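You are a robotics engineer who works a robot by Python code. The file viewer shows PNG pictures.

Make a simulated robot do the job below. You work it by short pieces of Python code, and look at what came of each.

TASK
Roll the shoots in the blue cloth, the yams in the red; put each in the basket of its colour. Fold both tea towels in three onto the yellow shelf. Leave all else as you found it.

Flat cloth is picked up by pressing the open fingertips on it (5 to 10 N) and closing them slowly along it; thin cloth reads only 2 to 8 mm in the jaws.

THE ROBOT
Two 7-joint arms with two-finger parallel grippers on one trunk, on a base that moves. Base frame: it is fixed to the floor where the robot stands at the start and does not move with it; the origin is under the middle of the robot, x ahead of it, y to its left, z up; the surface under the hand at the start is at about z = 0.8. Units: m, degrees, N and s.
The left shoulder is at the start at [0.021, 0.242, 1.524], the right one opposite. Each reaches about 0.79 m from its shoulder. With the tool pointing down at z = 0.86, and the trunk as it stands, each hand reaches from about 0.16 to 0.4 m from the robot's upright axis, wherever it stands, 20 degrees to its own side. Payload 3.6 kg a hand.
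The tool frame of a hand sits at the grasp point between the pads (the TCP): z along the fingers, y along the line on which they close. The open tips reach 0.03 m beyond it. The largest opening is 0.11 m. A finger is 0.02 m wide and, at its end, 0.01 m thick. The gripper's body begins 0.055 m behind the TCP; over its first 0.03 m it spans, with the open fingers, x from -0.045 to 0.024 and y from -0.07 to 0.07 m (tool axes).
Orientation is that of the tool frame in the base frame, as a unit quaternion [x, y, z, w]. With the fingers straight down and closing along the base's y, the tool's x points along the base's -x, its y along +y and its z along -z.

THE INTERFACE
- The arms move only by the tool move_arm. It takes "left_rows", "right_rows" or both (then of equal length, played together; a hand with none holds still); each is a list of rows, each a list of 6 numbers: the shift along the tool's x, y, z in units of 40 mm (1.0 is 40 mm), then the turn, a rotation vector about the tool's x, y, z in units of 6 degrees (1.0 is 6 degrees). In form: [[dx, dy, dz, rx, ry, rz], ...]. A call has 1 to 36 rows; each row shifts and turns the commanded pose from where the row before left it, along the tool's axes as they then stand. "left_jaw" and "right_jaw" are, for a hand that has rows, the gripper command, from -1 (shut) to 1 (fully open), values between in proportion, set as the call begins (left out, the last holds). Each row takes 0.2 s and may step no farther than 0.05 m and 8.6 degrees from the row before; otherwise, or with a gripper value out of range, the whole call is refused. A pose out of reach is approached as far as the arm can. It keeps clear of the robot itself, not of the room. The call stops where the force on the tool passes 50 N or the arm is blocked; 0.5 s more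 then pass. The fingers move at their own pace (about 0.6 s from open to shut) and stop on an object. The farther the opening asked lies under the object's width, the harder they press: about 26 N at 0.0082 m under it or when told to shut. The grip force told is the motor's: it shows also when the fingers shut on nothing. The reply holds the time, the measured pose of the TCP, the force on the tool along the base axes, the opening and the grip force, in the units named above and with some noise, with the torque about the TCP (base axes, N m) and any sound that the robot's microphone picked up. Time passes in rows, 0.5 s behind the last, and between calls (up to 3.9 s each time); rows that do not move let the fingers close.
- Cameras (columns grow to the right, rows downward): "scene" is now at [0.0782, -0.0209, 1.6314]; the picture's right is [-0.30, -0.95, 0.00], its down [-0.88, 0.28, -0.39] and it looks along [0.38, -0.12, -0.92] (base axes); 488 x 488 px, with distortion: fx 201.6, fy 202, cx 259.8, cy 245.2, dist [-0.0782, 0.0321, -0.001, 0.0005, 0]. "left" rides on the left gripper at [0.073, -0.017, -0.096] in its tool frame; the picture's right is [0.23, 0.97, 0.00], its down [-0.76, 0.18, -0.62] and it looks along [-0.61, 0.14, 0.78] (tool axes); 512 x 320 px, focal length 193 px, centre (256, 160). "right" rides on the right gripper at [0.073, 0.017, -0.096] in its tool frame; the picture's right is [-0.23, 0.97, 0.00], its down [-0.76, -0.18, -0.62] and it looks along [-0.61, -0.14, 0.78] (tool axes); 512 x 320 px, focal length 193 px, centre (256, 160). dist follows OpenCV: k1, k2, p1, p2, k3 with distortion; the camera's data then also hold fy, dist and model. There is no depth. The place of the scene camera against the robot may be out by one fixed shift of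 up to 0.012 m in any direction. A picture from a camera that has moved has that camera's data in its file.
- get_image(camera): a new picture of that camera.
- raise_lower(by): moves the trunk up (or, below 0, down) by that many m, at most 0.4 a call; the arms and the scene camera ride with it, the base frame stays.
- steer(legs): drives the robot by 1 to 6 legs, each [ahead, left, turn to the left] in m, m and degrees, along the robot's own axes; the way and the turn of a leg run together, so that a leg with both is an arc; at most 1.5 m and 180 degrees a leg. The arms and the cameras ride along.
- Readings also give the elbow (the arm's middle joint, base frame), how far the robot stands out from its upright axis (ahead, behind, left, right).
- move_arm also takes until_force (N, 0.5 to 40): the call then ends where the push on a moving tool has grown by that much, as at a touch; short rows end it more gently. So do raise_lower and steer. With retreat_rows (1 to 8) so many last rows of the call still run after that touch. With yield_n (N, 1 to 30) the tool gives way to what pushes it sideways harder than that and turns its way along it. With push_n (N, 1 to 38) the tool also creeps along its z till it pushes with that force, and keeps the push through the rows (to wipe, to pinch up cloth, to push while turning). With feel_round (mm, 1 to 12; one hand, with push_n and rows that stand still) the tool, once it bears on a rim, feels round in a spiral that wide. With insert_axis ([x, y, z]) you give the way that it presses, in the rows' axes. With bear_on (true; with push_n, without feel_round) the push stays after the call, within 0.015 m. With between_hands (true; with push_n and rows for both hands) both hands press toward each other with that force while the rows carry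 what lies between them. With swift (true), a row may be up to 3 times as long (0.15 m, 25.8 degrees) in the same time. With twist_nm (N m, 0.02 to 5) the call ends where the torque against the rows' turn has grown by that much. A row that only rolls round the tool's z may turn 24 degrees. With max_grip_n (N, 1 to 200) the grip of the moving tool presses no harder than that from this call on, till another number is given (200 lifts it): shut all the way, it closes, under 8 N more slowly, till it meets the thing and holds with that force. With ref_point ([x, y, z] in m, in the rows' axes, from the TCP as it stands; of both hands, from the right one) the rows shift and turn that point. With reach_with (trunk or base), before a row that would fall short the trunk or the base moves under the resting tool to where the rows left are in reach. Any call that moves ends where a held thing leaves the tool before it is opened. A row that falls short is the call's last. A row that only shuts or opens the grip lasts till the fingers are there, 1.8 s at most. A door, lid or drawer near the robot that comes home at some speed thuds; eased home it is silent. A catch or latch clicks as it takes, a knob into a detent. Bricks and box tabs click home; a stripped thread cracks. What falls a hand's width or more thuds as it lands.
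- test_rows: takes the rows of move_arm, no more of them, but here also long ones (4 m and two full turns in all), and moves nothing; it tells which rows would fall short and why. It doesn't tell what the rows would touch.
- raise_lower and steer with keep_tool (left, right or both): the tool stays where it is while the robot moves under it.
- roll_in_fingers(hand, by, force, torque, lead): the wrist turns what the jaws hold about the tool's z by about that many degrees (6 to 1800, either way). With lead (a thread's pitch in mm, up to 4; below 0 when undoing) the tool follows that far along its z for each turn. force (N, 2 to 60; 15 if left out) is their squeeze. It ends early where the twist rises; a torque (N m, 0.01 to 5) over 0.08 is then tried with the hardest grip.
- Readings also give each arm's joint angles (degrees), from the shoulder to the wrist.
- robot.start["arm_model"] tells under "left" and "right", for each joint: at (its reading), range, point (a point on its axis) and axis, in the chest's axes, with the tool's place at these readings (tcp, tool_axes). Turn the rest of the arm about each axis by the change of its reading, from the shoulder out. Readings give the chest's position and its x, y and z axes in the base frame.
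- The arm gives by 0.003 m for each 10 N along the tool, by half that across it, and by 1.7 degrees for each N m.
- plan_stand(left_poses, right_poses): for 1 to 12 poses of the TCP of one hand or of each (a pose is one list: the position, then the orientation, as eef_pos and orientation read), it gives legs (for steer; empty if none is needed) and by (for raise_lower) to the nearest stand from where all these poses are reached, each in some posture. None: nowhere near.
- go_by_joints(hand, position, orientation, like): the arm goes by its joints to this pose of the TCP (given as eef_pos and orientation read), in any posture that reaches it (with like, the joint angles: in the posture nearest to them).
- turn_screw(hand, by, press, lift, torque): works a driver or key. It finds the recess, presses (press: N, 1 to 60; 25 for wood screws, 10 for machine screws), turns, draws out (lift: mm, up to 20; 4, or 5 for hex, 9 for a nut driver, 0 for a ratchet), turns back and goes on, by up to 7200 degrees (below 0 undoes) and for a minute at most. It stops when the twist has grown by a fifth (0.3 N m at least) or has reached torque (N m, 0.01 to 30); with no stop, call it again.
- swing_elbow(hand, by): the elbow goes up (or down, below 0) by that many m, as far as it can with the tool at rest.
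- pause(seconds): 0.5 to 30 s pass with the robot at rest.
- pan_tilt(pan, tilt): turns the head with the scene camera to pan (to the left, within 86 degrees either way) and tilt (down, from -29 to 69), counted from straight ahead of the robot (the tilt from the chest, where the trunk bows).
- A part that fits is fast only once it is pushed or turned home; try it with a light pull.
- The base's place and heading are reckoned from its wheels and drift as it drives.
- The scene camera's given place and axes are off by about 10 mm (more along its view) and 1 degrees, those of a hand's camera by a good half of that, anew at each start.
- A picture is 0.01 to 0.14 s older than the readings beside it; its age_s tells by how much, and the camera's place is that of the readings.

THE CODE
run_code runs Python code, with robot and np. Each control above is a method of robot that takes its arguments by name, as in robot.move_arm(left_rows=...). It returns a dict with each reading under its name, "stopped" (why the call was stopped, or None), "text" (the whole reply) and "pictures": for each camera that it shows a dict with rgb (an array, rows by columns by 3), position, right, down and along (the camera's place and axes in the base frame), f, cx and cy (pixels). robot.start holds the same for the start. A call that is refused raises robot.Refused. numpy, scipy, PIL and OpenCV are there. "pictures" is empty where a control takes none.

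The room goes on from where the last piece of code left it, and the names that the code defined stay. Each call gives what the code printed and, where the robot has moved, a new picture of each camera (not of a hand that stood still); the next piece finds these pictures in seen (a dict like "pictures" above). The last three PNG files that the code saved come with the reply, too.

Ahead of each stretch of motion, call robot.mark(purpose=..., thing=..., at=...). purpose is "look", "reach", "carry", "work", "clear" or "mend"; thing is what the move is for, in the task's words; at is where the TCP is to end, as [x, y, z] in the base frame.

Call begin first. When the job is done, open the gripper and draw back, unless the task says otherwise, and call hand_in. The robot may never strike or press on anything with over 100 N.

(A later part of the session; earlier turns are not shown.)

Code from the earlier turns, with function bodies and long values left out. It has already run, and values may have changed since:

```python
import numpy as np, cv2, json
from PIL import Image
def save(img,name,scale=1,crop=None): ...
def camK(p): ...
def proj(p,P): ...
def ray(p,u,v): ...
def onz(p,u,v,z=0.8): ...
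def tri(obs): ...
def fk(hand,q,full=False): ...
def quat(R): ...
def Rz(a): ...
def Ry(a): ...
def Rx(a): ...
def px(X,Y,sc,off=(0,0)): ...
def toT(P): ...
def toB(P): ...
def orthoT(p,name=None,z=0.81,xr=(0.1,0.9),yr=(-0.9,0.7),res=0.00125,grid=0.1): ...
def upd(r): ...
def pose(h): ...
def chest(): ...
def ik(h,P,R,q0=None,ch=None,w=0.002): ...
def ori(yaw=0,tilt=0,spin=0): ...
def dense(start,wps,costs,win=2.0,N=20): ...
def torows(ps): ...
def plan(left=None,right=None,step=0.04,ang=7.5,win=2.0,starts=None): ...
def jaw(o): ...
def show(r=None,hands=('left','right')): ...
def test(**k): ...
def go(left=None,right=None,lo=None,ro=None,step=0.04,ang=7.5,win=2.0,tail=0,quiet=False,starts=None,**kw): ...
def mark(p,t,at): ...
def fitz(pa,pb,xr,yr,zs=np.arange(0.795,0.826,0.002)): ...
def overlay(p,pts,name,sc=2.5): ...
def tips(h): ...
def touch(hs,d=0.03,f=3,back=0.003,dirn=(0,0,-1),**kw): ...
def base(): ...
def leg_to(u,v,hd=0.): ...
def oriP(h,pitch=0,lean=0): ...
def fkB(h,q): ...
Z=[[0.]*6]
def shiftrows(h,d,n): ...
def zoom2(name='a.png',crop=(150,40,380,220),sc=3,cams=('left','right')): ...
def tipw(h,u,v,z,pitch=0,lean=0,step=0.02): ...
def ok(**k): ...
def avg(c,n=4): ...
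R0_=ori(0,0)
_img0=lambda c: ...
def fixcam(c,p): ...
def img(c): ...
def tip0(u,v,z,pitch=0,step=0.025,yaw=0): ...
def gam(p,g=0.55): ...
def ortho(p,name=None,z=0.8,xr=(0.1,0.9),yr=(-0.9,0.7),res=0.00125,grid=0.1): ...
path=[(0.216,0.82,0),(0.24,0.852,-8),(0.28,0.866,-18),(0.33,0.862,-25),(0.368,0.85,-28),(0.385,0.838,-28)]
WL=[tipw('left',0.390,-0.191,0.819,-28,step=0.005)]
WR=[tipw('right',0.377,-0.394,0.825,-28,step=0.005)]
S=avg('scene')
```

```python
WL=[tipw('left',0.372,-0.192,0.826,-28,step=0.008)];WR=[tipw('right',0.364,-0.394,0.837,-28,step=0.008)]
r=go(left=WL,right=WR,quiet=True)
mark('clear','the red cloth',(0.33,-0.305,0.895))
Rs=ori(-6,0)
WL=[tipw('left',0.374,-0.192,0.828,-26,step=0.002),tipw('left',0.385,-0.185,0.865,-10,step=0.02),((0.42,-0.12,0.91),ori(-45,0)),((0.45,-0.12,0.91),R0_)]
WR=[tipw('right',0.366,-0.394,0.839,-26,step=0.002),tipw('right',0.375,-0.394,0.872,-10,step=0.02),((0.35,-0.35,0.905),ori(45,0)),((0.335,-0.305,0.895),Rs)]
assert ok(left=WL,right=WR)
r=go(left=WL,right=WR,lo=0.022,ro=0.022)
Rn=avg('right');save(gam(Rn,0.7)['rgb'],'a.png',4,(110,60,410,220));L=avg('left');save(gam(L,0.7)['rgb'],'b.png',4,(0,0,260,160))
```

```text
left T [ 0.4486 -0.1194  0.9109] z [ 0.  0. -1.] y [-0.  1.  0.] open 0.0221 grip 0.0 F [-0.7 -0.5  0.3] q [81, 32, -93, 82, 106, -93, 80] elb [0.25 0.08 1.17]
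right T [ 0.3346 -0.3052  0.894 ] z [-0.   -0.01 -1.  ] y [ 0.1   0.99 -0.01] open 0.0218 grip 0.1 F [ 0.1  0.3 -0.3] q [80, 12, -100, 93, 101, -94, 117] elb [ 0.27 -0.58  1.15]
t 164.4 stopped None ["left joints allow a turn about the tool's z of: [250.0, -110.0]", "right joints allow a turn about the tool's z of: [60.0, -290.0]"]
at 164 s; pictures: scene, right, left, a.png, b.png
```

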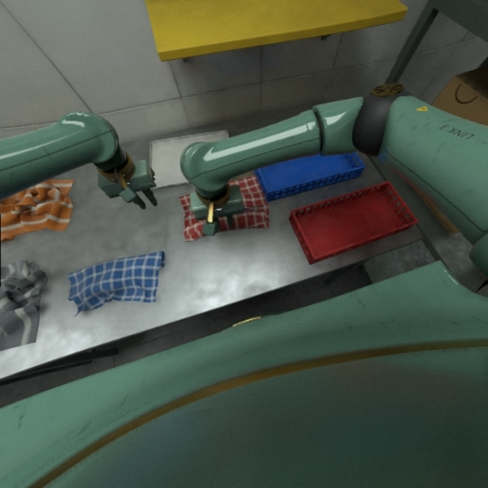

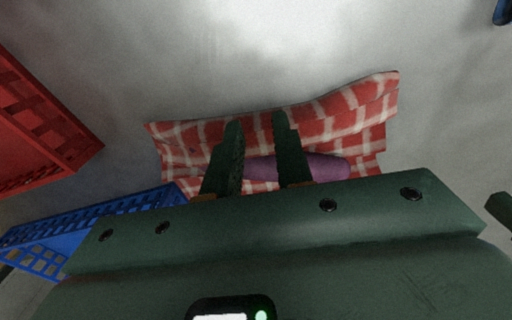

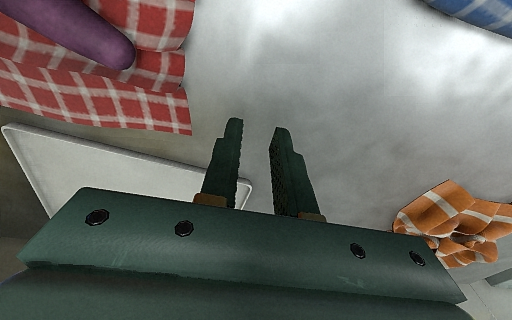

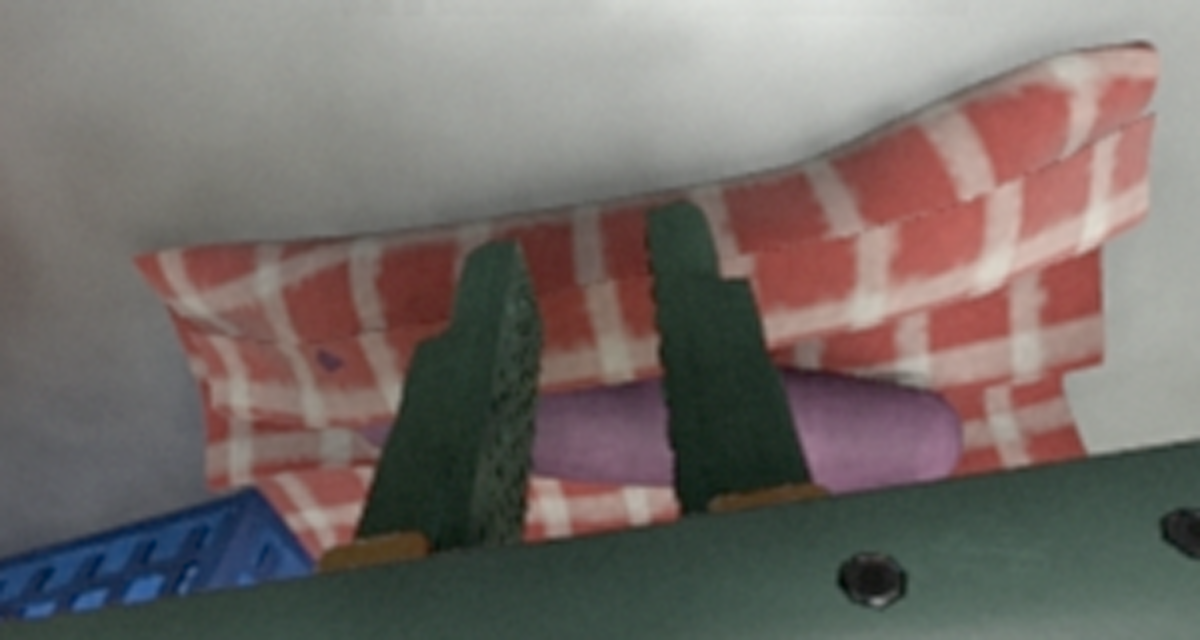

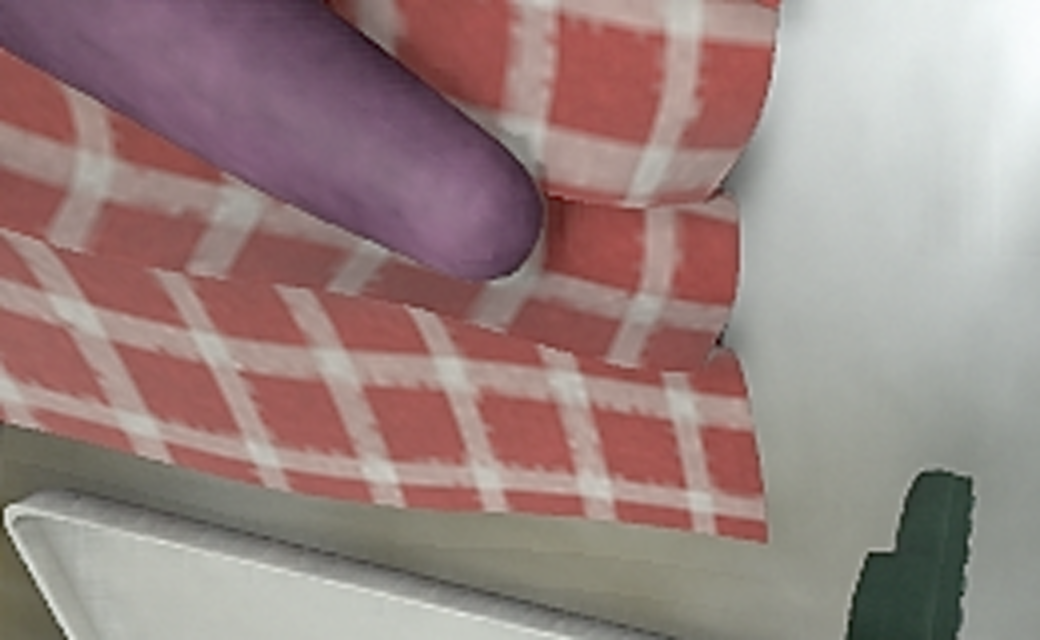

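```python
a=orthoT(gam(Rn,0.7),None,0.84,(0.28,0.53),(-0.48,-0.14),0.0005,0.02);b=orthoT(gam(L,0.7),None,0.812,(0.3,0.55),(-0.48,-0.14),0.0005,0.02)
Image.fromarray(np.hstack([a,b])).save('a.png');print(toT(Rn['position']))
```

```text
Traceback (most recent call last):
  File "code63", line 3, in <module>
    Image.fromarray(np.hstack([a,b])).save('a.png');print(toT(Rn['position']))
                    ~~~~~~~~~^^^^^^^
ValueError: all the input array dimensions except for the concatenation axis must match exactly, but along dimension 0, the array at index 0 has size 500 and the array at index 1 has size 501
at 164 s; pictures: none, as the robot has not moved
```

```python
def hcat(ims,name):
    H=max(i.shape[0] for i in ims);Image.fromarray(np.hstack([np.pad(i,((0,H-i.shape[0]),(0,4),(0,0))) for i in ims])).save(name)
hcat([a,b],'a.png');print(toT(Rn['position']))
```

```text
[ 0.26694919 -0.28282597  0.99262843]
at 164 s; pictures: a.png
```

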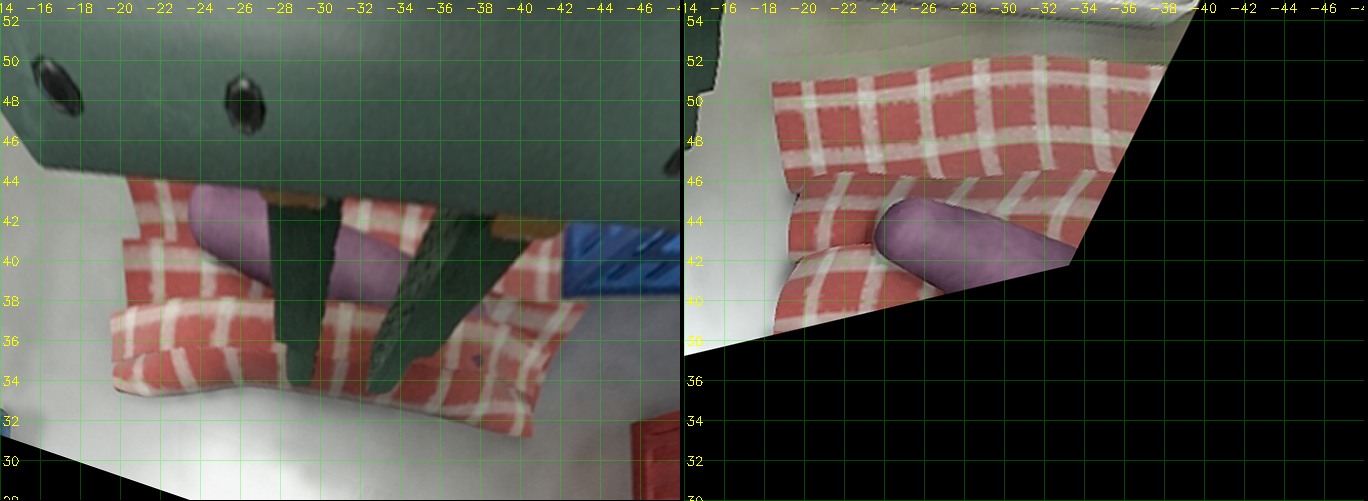

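```python
Rs=ori(-4,0)
mark('work','the red cloth',(0.41,-0.303,0.87))
r=go(right=[((0.341,-0.300,0.873),Rs,0.015)],ro=0.055)
r=touch(['right'],0.015,1.2,0)
save(gam(img('right'),0.7)['rgb'],'a.png',4,(110,40,410,200))
r=upd(robot.move_arm(right_rows=shiftrows('right',(0.032,-0.002,0),8),push_n=1.5));show(r,['right'])
save(gam(img('right'),0.7)['rgb'],'b.png',4,(110,40,410,200))
```

```text
right T [ 0.3401 -0.2997  0.8736] z [-0.  0. -1.] y [0.07 1.   0.  ] open 0.0549 grip 0.0 F [-0.   0.2 -0.4] q [77, 11, -100, 89, 99, -92, 112] elb [ 0.27 -0.57  1.14]
t 166.3 stopped None ["right joints allow a turn about the tool's z of: [60.0, -280.0]"]
right T [ 0.3402 -0.2997  0.8587] z [ 0.  0. -1.] y [0.07 1.   0.  ] open 0.0549 grip 0.0 F [-0.1  0.2 -0.5] q [75, 10, -100, 87, 97, -91, 111] elb [ 0.27 -0.57  1.13]
t 168.1 stopped None ["right joints allow a turn about the tool's z of: [60.0, -280.0]"]
right T [ 0.3717 -0.3019  0.8577] z [-0. -0. -1.] y [ 0.07  1.   -0.  ] open 0.055 grip 0.2 F [-1.7  0.1  1. ] q [75, 9, -98, 79, 98, -90, 104] elb [ 0.27 -0.56  1.13]
t 170.1 stopped None ["right joints allow a turn about the tool's z of: [70.0, -270.0]"]
at 170 s; pictures: scene, right, a.png, b.png
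```

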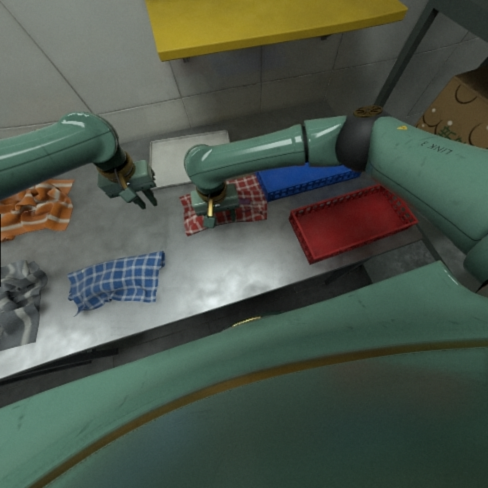

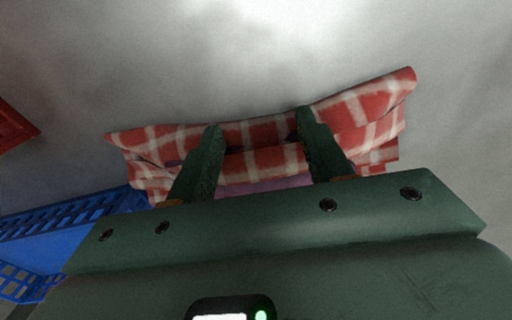

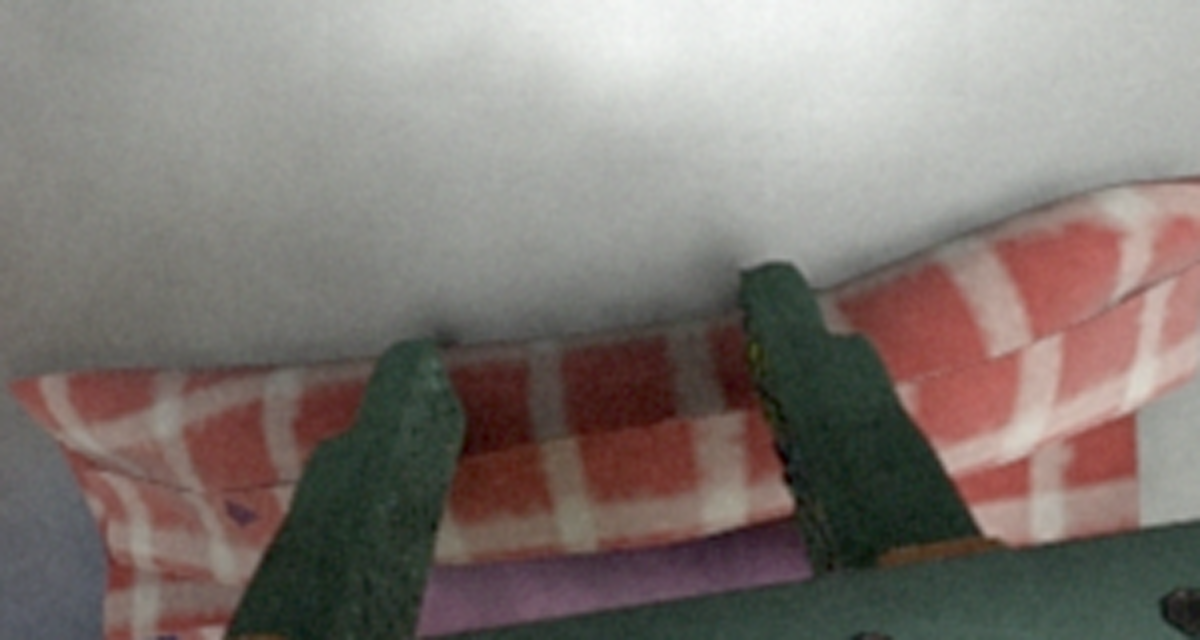

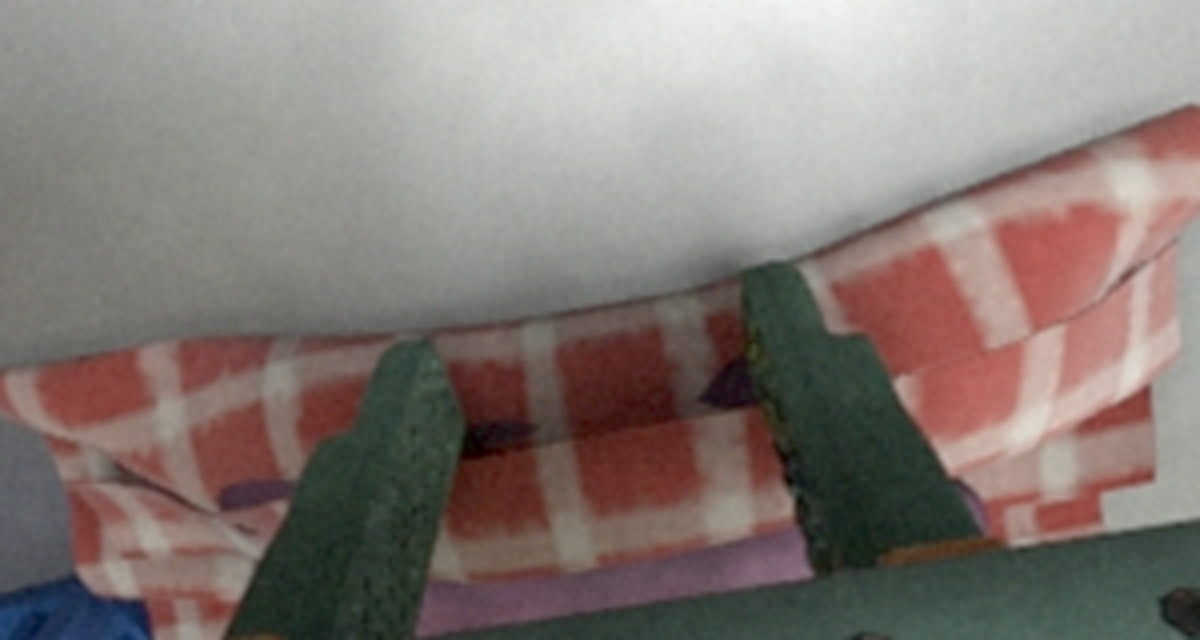

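```python
WR=[((0.3755,-0.302,0.8655),Rs,0.004),((0.383,-0.3025,0.870),Rs,0.004),((0.390,-0.303,0.873),Rs,0.004),((0.400,-0.304,0.881),Rs,0.006)]
r=go(right=WR,win=1)
save(gam(img('right'),0.7)['rgb'],'a.png',4,(110,20,410,200))
```

```text
right T [ 0.3999 -0.3042  0.8795] z [ 0.01 -0.   -1.  ] y [ 0.07  1.   -0.  ] open 0.0549 grip 0.0 F [ 0.1  0.1 -0.6] q [77, 8, -96, 74, 101, -92, 100] elb [ 0.27 -0.55  1.14]
t 173.1 stopped None ["right joints allow a turn about the tool's z of: [70.0, -270.0]"]
at 173 s; pictures: scene, right, a.png
```

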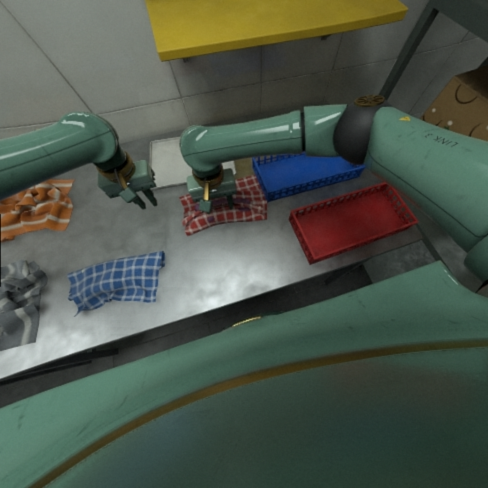

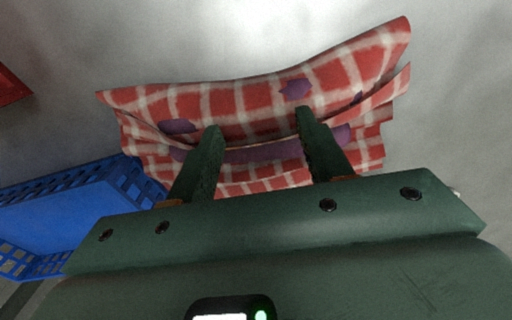

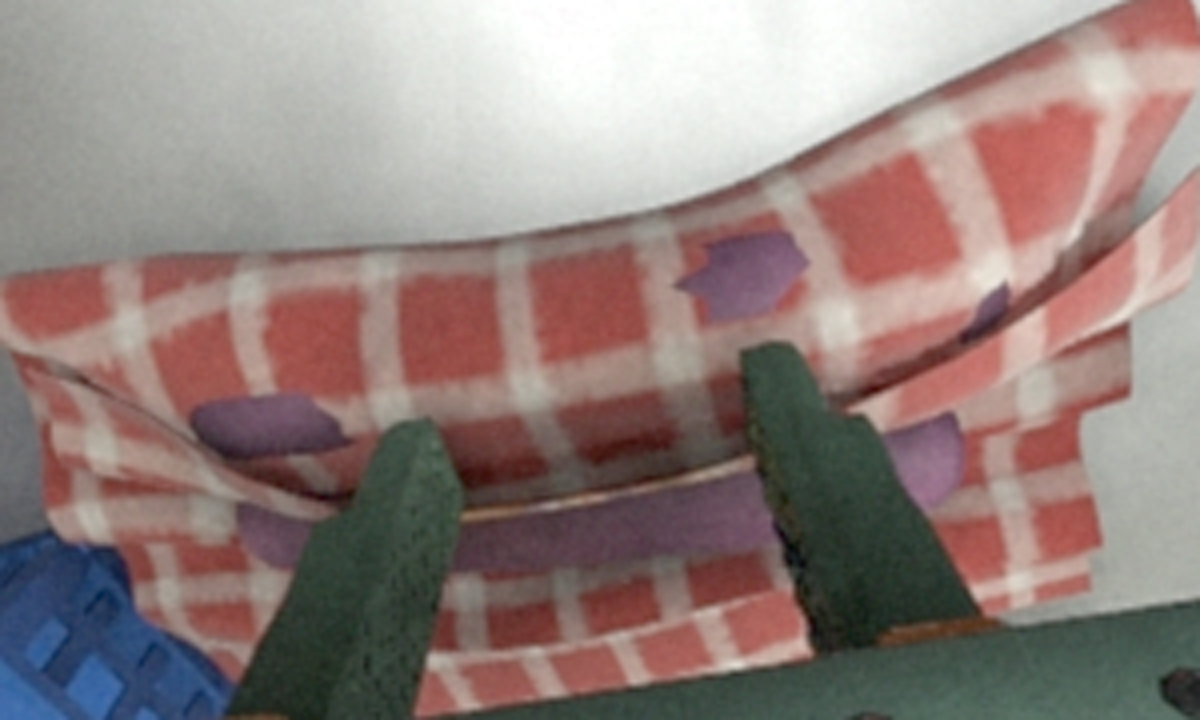

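```python
WR=[((0.425,-0.3055,0.880),Rs,0.01),((0.455,-0.3075,0.874),Rs,0.01),((0.47,-0.32,0.90),Rs,0.02)]
assert ok(right=WR)
r=go(right=WR,win=1.5)
Rn=avg('right');save(gam(Rn,0.7)['rgb'],'a.png',3,(60,0,460,200))
orthoT(gam(avg('scene'),0.7),'c.png',0.83,(0.28,0.58),(-0.48,-0.14),0.0004,0.02);
```

```text
right T [ 0.4707 -0.3208  0.9004] z [ 0.  0. -1.] y [0.07 1.   0.  ] open 0.0549 grip 0.0 F [-0.   0.2 -0.4] q [79, 3, -91, 55, 105, -94, 85] elb [ 0.28 -0.53  1.15]
t 175.5 stopped None ["right joints allow a turn about the tool's z of: [90.0, -250.0]"]
at 176 s; pictures: scene, right, a.png, c.png
```

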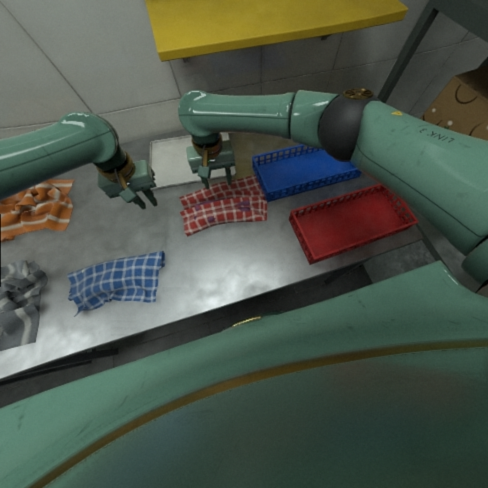

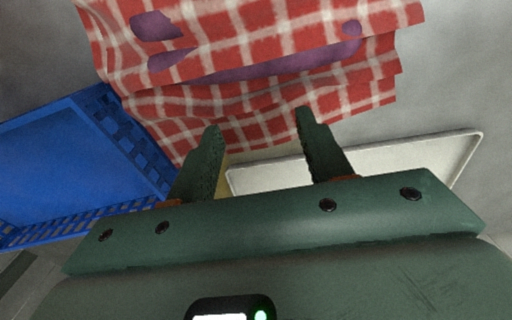

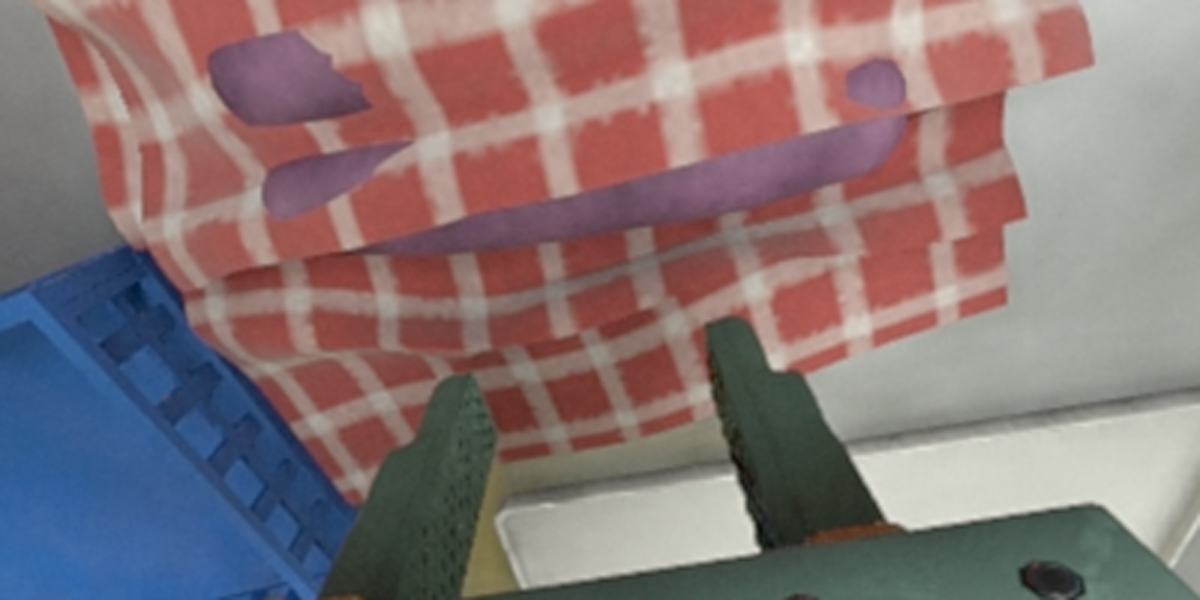

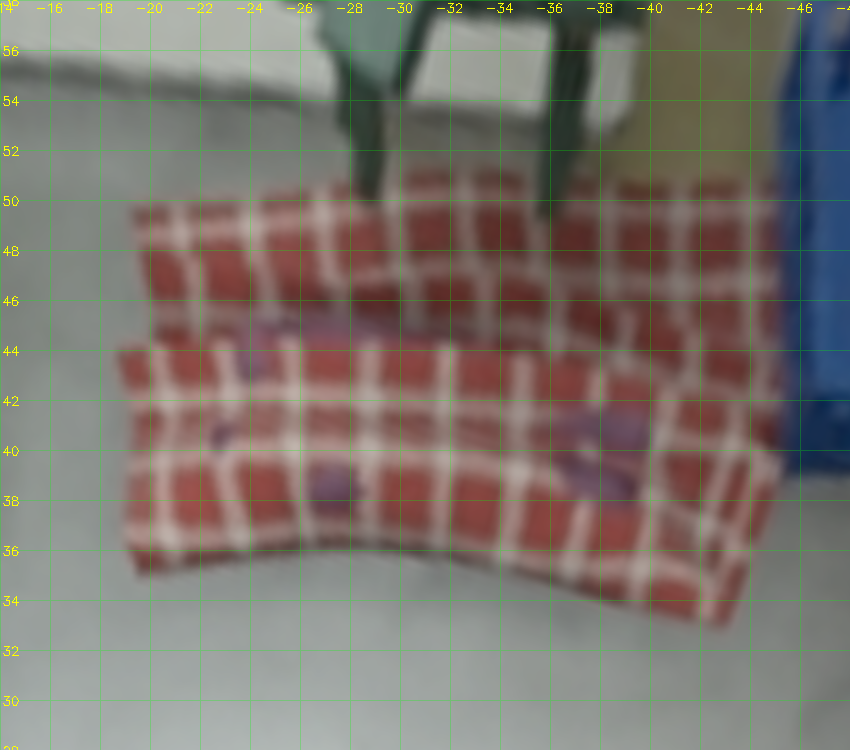

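```python
a=orthoT(gam(Rn,0.7),None,0.803,(0.42,0.6),(-0.48,-0.14),0.0005,0.02);b=orthoT(gam(avg('left'),0.7),None,0.803,(0.42,0.6),(-0.48,-0.14),0.0005,0.02)
hcat([a,b],'a.png')
for pt in(0,8,15):
    print(pt,ok(left=[tip0(0.50,-0.225,0.85,pt),tip0(0.50,-0.225,0.80,pt)],right=[tip0(0.512,-0.405,0.85,pt),tip0(0.512,-0.405,0.80,pt)]))
```

```text
0 True
8 True
15 True
at 176 s; pictures: scene, a.png
```

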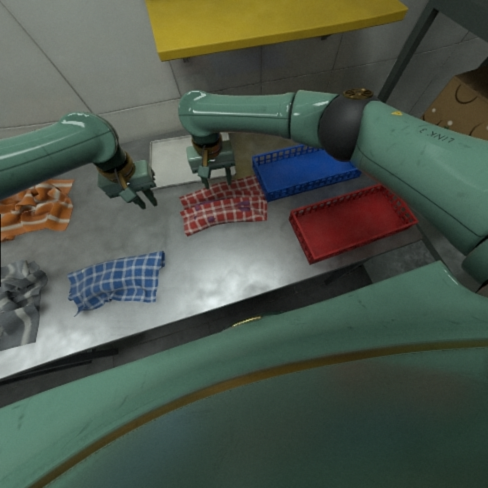

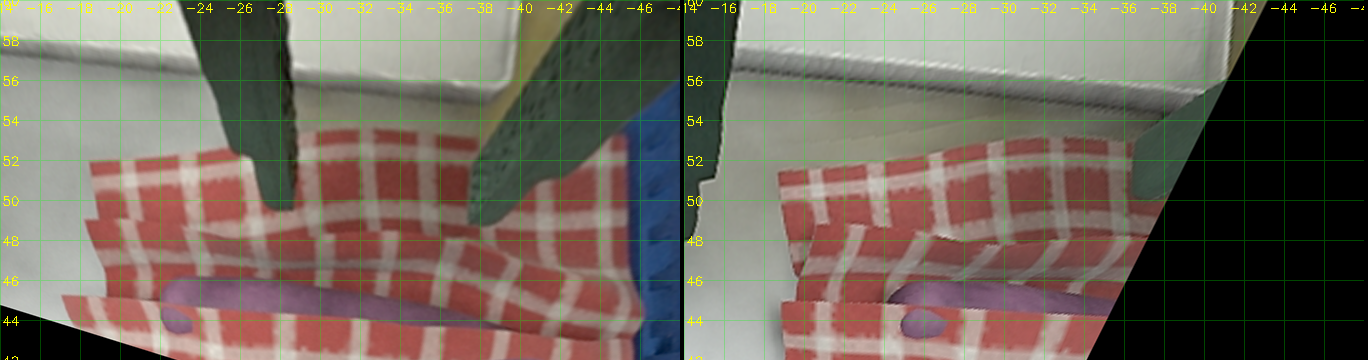

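```python
pt=6
WL=[tip0(0.508,-0.222,0.855,pt,0.03),tip0(0.513,-0.222,0.807,pt,0.02)];WR=[tip0(0.52,-0.405,0.86,pt,0.03),tip0(0.525,-0.405,0.807,pt,0.02)]
mark('reach','the red cloth',WR[-1][0])
assert ok(left=WL,right=WR)
r=go(left=WL,right=WR,lo=0.042,ro=0.042)
mark('work','the red cloth',WR[-1][0])
r=upd(robot.move_arm(left_rows=Z*5,right_rows=Z*5,push_n=8));show(r)
zoom2('a.png')
def shiftrows(h,d,n):
    p,R=pose(h);v=R.T@toB(d)/n/0.04
    return [[float(x) for x in np.r_[v,0,0,0]]]*n
r=upd(robot.move_arm(left_rows=shiftrows('left',(0,-0.007,0),4)+Z*3,right_rows=shiftrows('right',(0,0.007,0),4)+Z*3,left_jaw=-1,right_jaw=-1,push_n=8,max_grip_n=20));show(r)
zoom2('b.png')
```

```text
left T [ 0.5104 -0.222   0.8369] z [ 0.1  -0.   -0.99] y [-0.  1. -0.] open 0.0421 grip 0.0 F [-0.6 -0.6  0.7] q [73, 5, -90, 44, 94, -80, 66] elb [ 0.27 -0.06  1.12]
right T [ 0.5217 -0.4047  0.8367] z [ 0.1  -0.   -0.99] y [ 0.  1. -0.] open 0.0419 grip 0.1 F [-0.1 -0.1 -0.4] q [72, 6, -88, 40, 94, -80, 60] elb [ 0.26 -0.54  1.12]
t 177.7 stopped None ["left joints allow a turn about the tool's z of: [230.0, -100.0]", "right joints allow a turn about the tool's z of: [110.0, -230.0]"]
left T [ 0.5105 -0.2217  0.8313] z [ 0.11 -0.   -0.99] y [-0.  1. -0.] open 0.0421 grip 0.0 F [-0.7  0.1  7.3] q [72, 4, -90, 41, 94, -79, 64] elb [ 0.27 -0.07  1.12]
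right T [ 0.5221 -0.4046  0.832 ] z [ 0.1  -0.   -0.99] y [ 0.  1. -0.] open 0.0419 grip 0.0 F [-1.3 -0.8  9. ] q [72, 4, -87, 37, 93, -79, 58] elb [ 0.26 -0.53  1.12]
t 179.0 stopped None ["left joints allow a turn about the tool's z of: [230.0, -110.0]", "right joints allow a turn about the tool's z of: [110.0, -230.0]"]
left T [ 0.5107 -0.2306  0.8315] z [ 0.11 -0.01 -0.99] y [ 0.    1.   -0.01] open 0.002 grip 25.7 F [ 0.6 -3.2  6.5] q [72, 2, -90, 40, 93, -79, 64] elb [ 0.27 -0.07  1.12]
right T [ 0.5222 -0.396   0.8319] z [ 0.1   0.   -0.99] y [0. 1. 0.] open 0.002 grip 25.5 F [-0.3  2.7  9.1] q [72, 3, -87, 36, 93, -79, 58] elb [ 0.26 -0.53  1.12]
t 180.5 stopped None ["left joints allow a turn about the tool's z of: [230.0, -110.0]", "right joints allow a turn about the tool's z of: [110.0, -230.0]"]
at 181 s; pictures: scene, right, left, a.png, b.png
```

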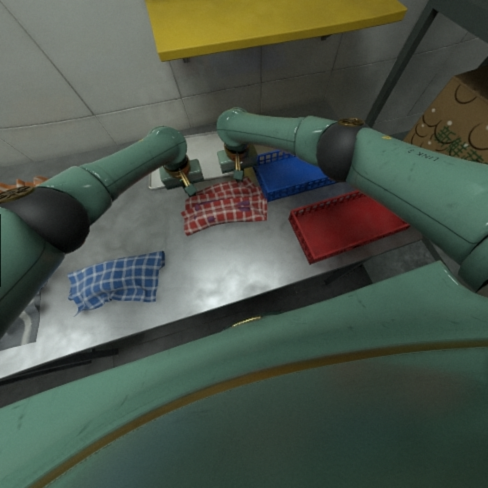

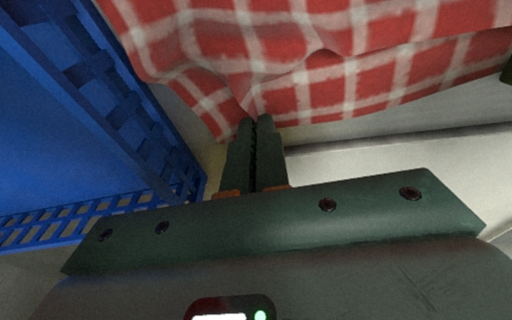

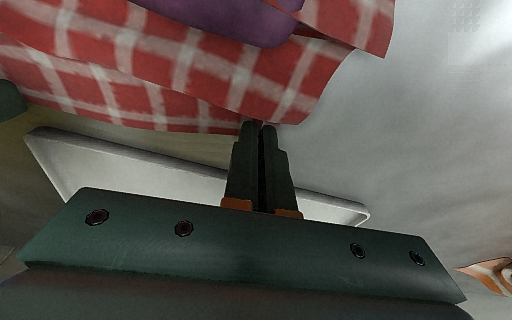

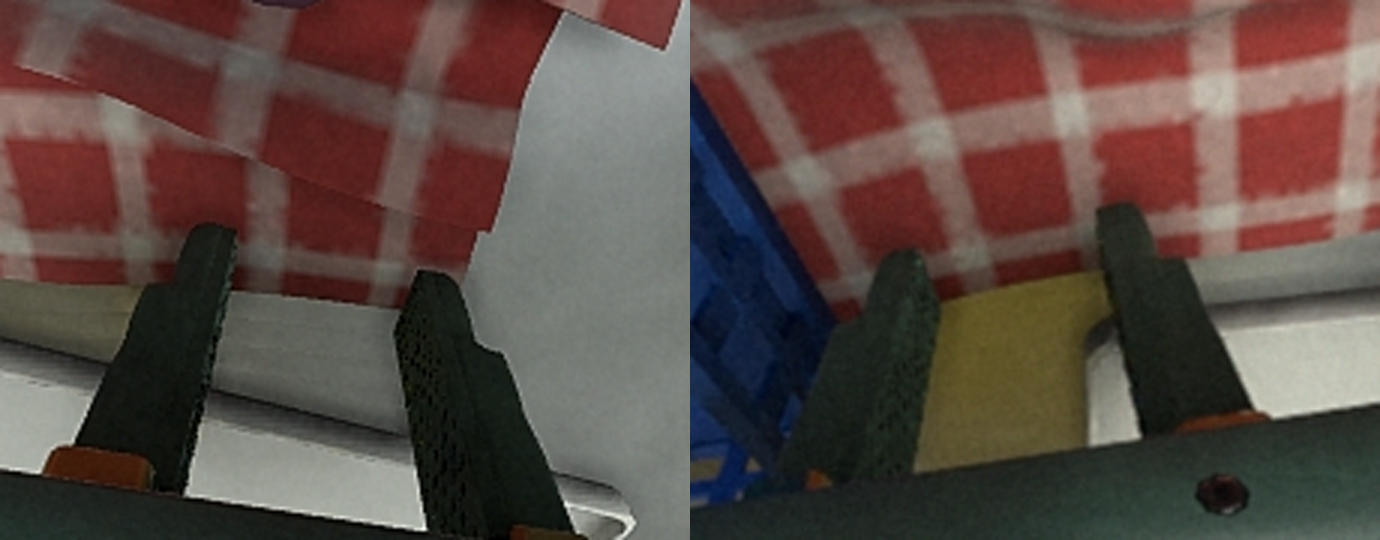

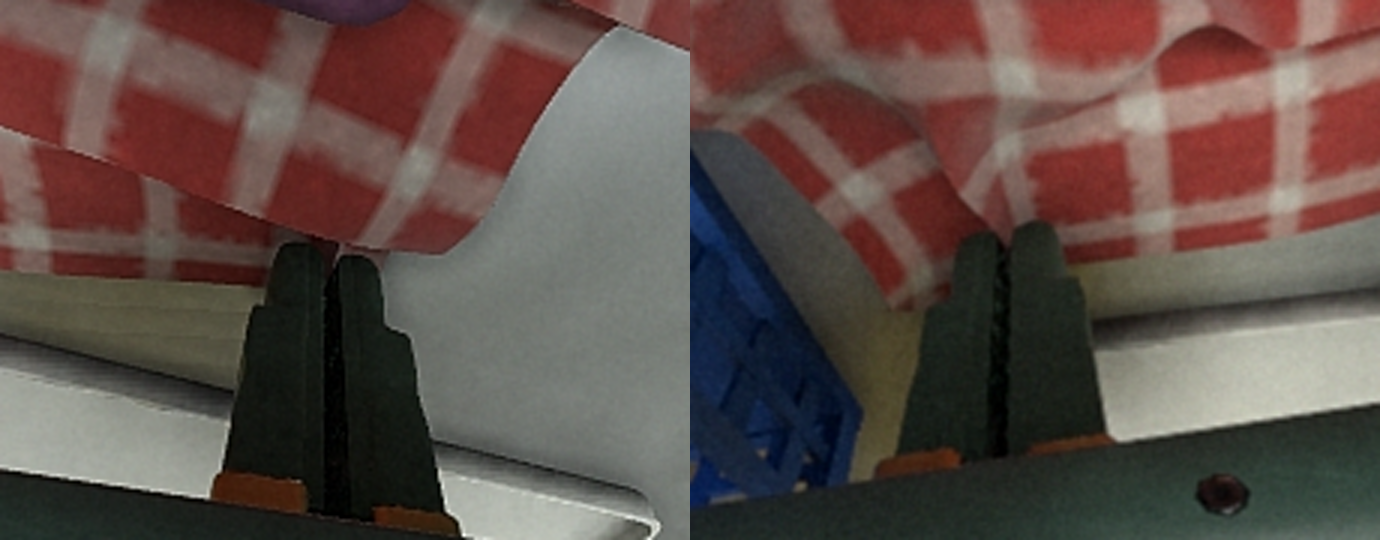

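```python
path=[(0.515,0.0,0.84,6),(0.505,0.0,0.90,10),(0.47,0.0,0.948,16),(0.42,0.0,0.958,22)]
WL=[tip0(u,-0.230,z,p) for u,_,z,p in path];WR=[tip0(u,-0.396,z,p) for u,_,z,p in path]
mark('work','the red cloth',WR[-1][0])
assert ok(left=WL,right=WR)
r=go(left=WL,right=WR)
hcat([cv2.resize(gam(avg(c),0.7)['rgb'][:200],None,fx=1.3,fy=1.3) for c in('left','right')],'a.png')
save(gam(avg('scene'),0.7)['rgb'],'c.png',7,(150,130,300,260))
```

```text
left T [ 0.4091 -0.2309  0.982 ] z [ 0.37  0.   -0.93] y [-0.  1.  0.] open 0.002 grip 26.2 F [ 0.2 -4.9  0.6] q [88, 25, -96, 106, 88, -97, 115] elb [0.27 0.05 1.2 ]
right T [ 0.4084 -0.3969  0.9815] z [ 0.37  0.01 -0.93] y [-0.01  1.    0.01] open 0.002 grip 25.5 F [ 0.1  4.2 -1.1] q [85, 31, -93, 109, 86, -97, 111] elb [ 0.25 -0.67  1.19]
t 183.4 stopped None ["left joints allow a turn about the tool's z of: [280.0, -50.0]", "right joints allow a turn about the tool's z of: [60.0, -280.0]"]
at 184 s; pictures: scene, right, left, a.png, c.png
```

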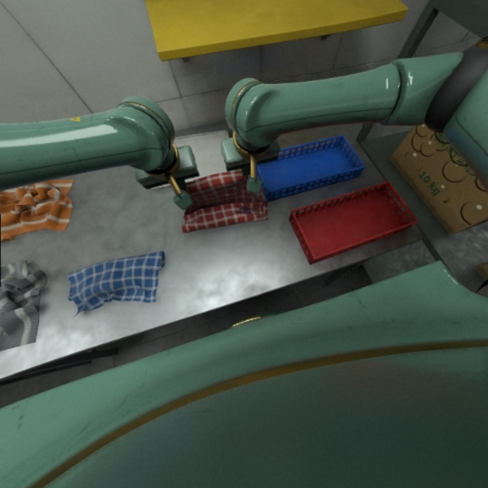

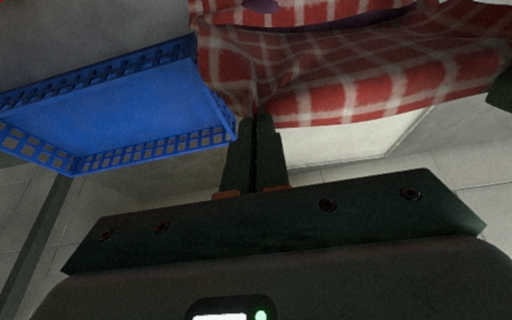

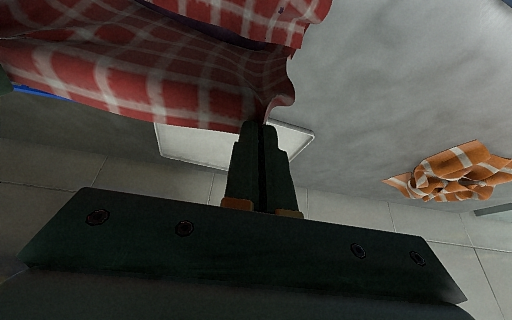

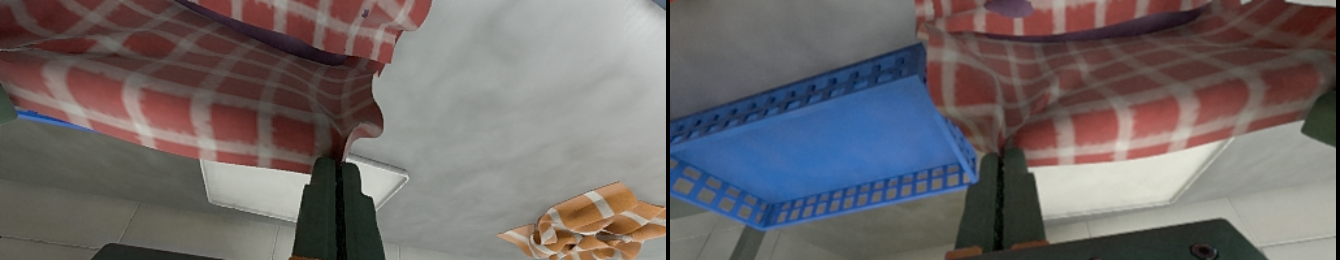

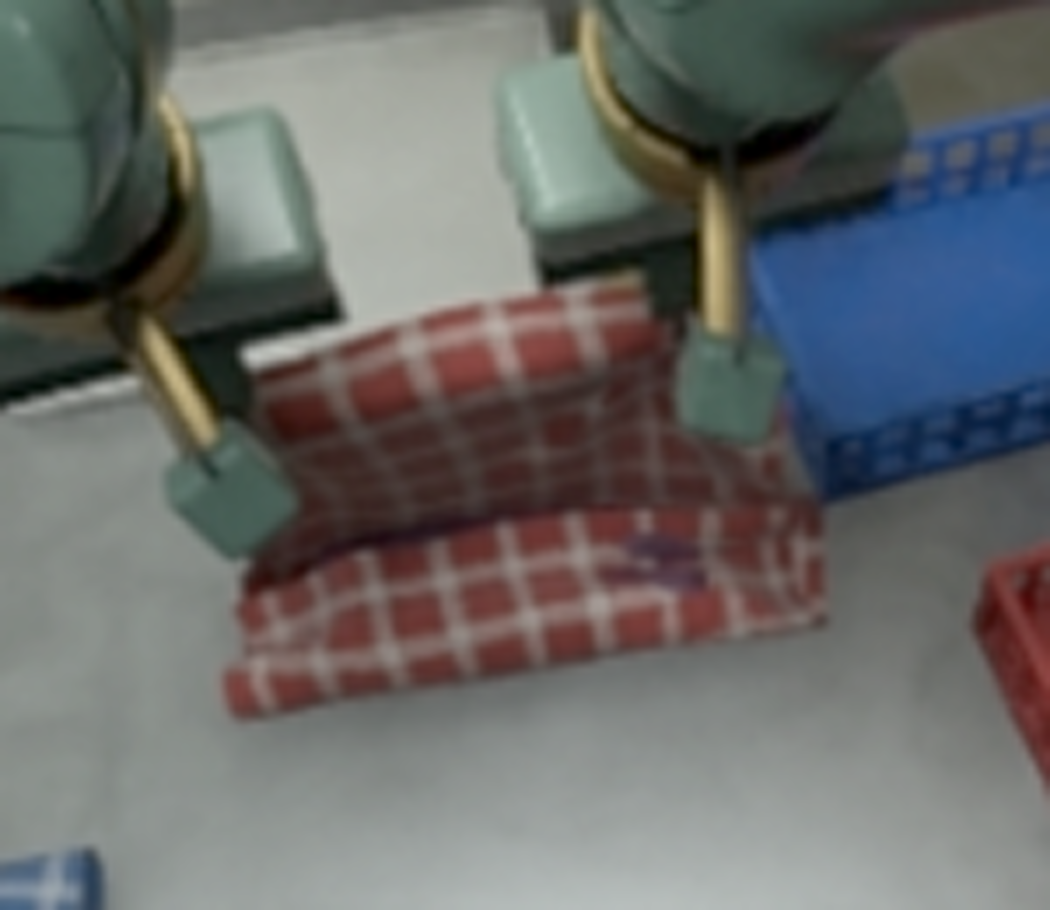

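```python
path=[(0.375,0.935,30),(0.338,0.895,38),(0.320,0.85,43),(0.320,0.828,45)]
WL=[tip0(u,-0.232,z,p) for u,z,p in path];WR=[tip0(u-0.008*i/3,-0.395,z,p) for i,(u,z,p) in enumerate(path)]
mark('work','the red cloth',WR[-1][0])
assert ok(left=WL,right=WR)
r=go(left=WL,right=WR)
save(gam(avg('left'),0.6)['rgb'],'a.png',3.5,(0,0,350,170));save(gam(avg('right'),0.6)['rgb'],'b.png',3.5,(170,0,512,170))
orthoT(gam(avg('scene'),0.7),'c.png',0.83,(0.24,0.50),(-0.48,-0.14),0.0004,0.02);
```

```text
left T [ 0.2985 -0.231   0.8495] z [ 0.71 -0.   -0.71] y [ 0.  1. -0.] open 0.002 grip 26.0 F [ 0.5 -4.7  1.9] q [64, 22, -114, 117, 40, -112, 150] elb [0.23 0.04 1.08]
right T [ 0.2901 -0.3957  0.8504] z [ 0.71 -0.   -0.7 ] y [-0.    1.   -0.01] open 0.002 grip 25.6 F [0.9 2.7 0.3] q [64, 28, -115, 122, 36, -111, 148] elb [ 0.21 -0.66  1.08]
t 186.0 stopped None ["left joints allow a turn about the tool's z of: [350.0, -110.0]", "right joints allow a turn about the tool's z of: [120.0, -350.0]"]
at 186 s; pictures: scene, right, left, a.png, b.png, c.png
```

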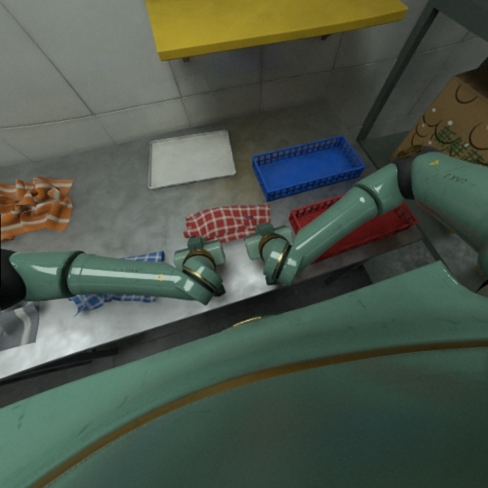

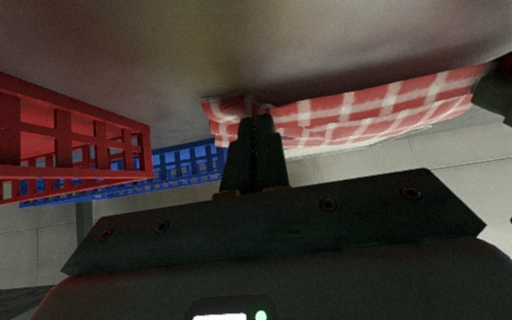

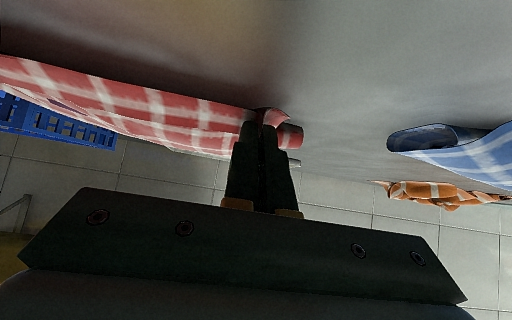

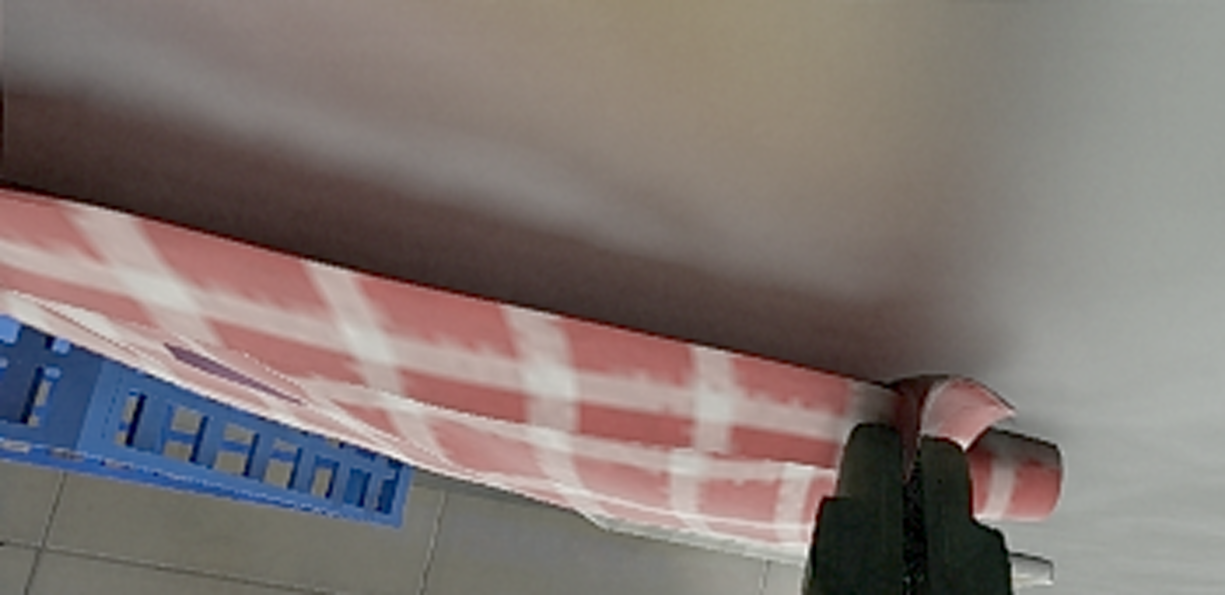

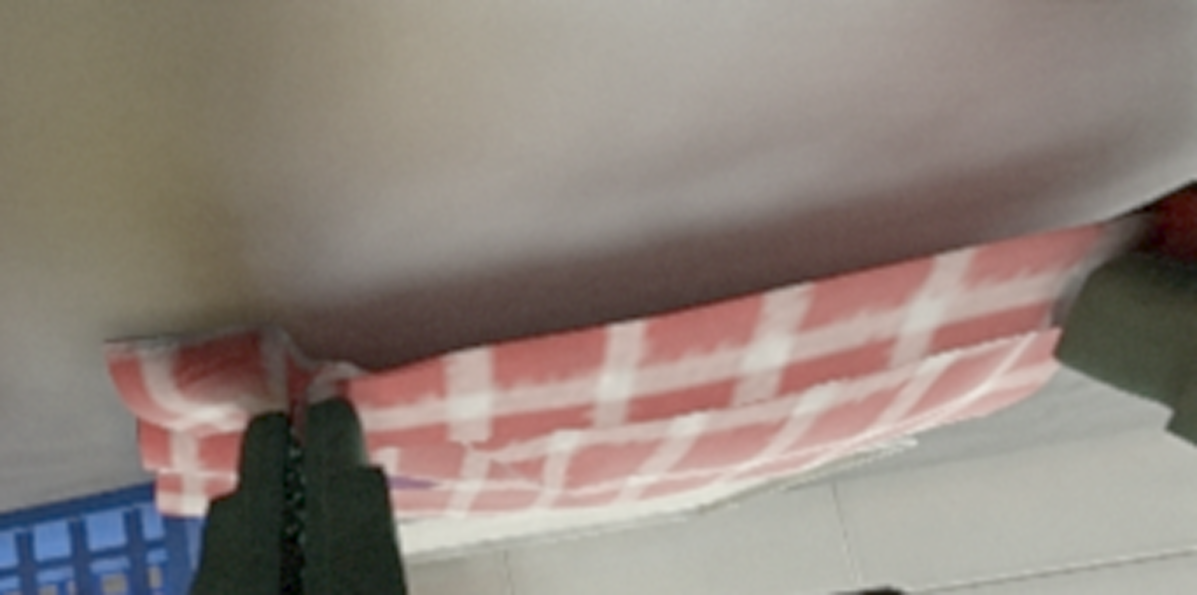

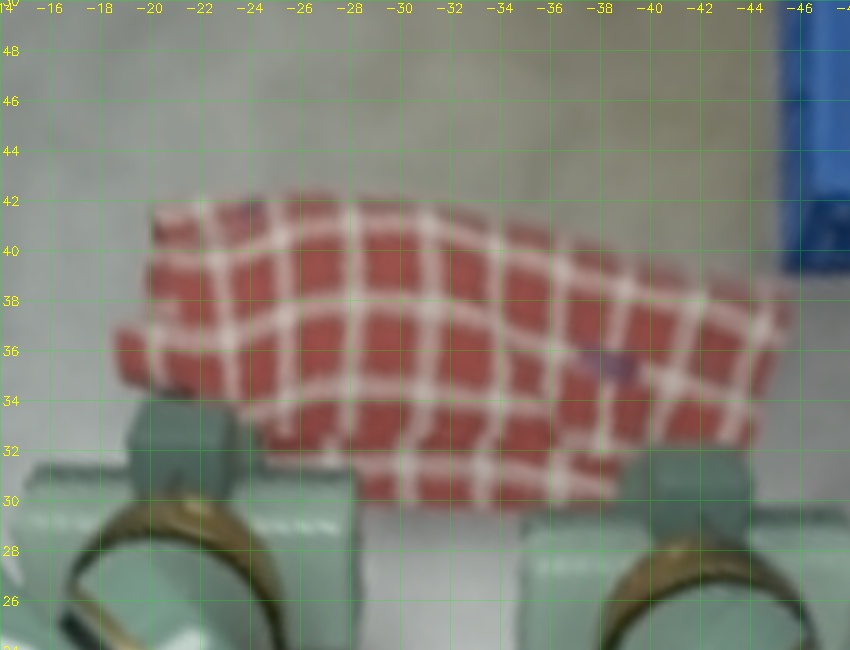

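```python
WL=[tip0(0.335,-0.233,0.815,45,0.01),tip0(0.358,-0.233,0.813,45,0.01)];WR=[tip0(0.325,-0.395,0.815,45,0.01),tip0(0.345,-0.395,0.813,45,0.01)]
assert ok(left=WL,right=WR)
r=go(left=WL,right=WR,until_force=3)
save(gam(avg('left'),0.6)['rgb'],'a.png',3.5,(0,0,350,170));save(gam(avg('right'),0.6)['rgb'],'b.png',3.5,(170,0,512,170))
orthoT(gam(avg('scene'),0.7),'c.png',0.83,(0.24,0.50),(-0.48,-0.14),0.0004,0.02);
```

```text
left T [ 0.3338 -0.2319  0.8346] z [ 0.71 -0.   -0.71] y [0. 1. 0.] open 0.002 grip 26.0 F [ 0.6 -3.8  2.3] q [67, 21, -115, 110, 38, -102, 145] elb [0.24 0.03 1.09]
right T [ 0.3215 -0.3962  0.8344] z [ 0.71 -0.   -0.71] y [0. 1. 0.] open 0.002 grip 25.0 F [0.5 1.9 2. ] q [66, 27, -116, 115, 34, -101, 144] elb [ 0.22 -0.66  1.09]
t 188.8 stopped stopped in row 7 (right hand): the force on the tool changed by as much as was asked; the commanded pose now lies on the row's line, as far along as the tool got ["left joints allow a turn about the tool's z of: [340.0, -110.0]", "right joints allow a turn about the tool's z of: [120.0, -340.0]", "stopped in row 7 (right hand): the force on the tool changed by as much as was asked; the commanded pose now lies on the row's line, as far along as the tool got"]
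at 189 s; pictures: scene, right, left, a.png, b.png, c.png
```

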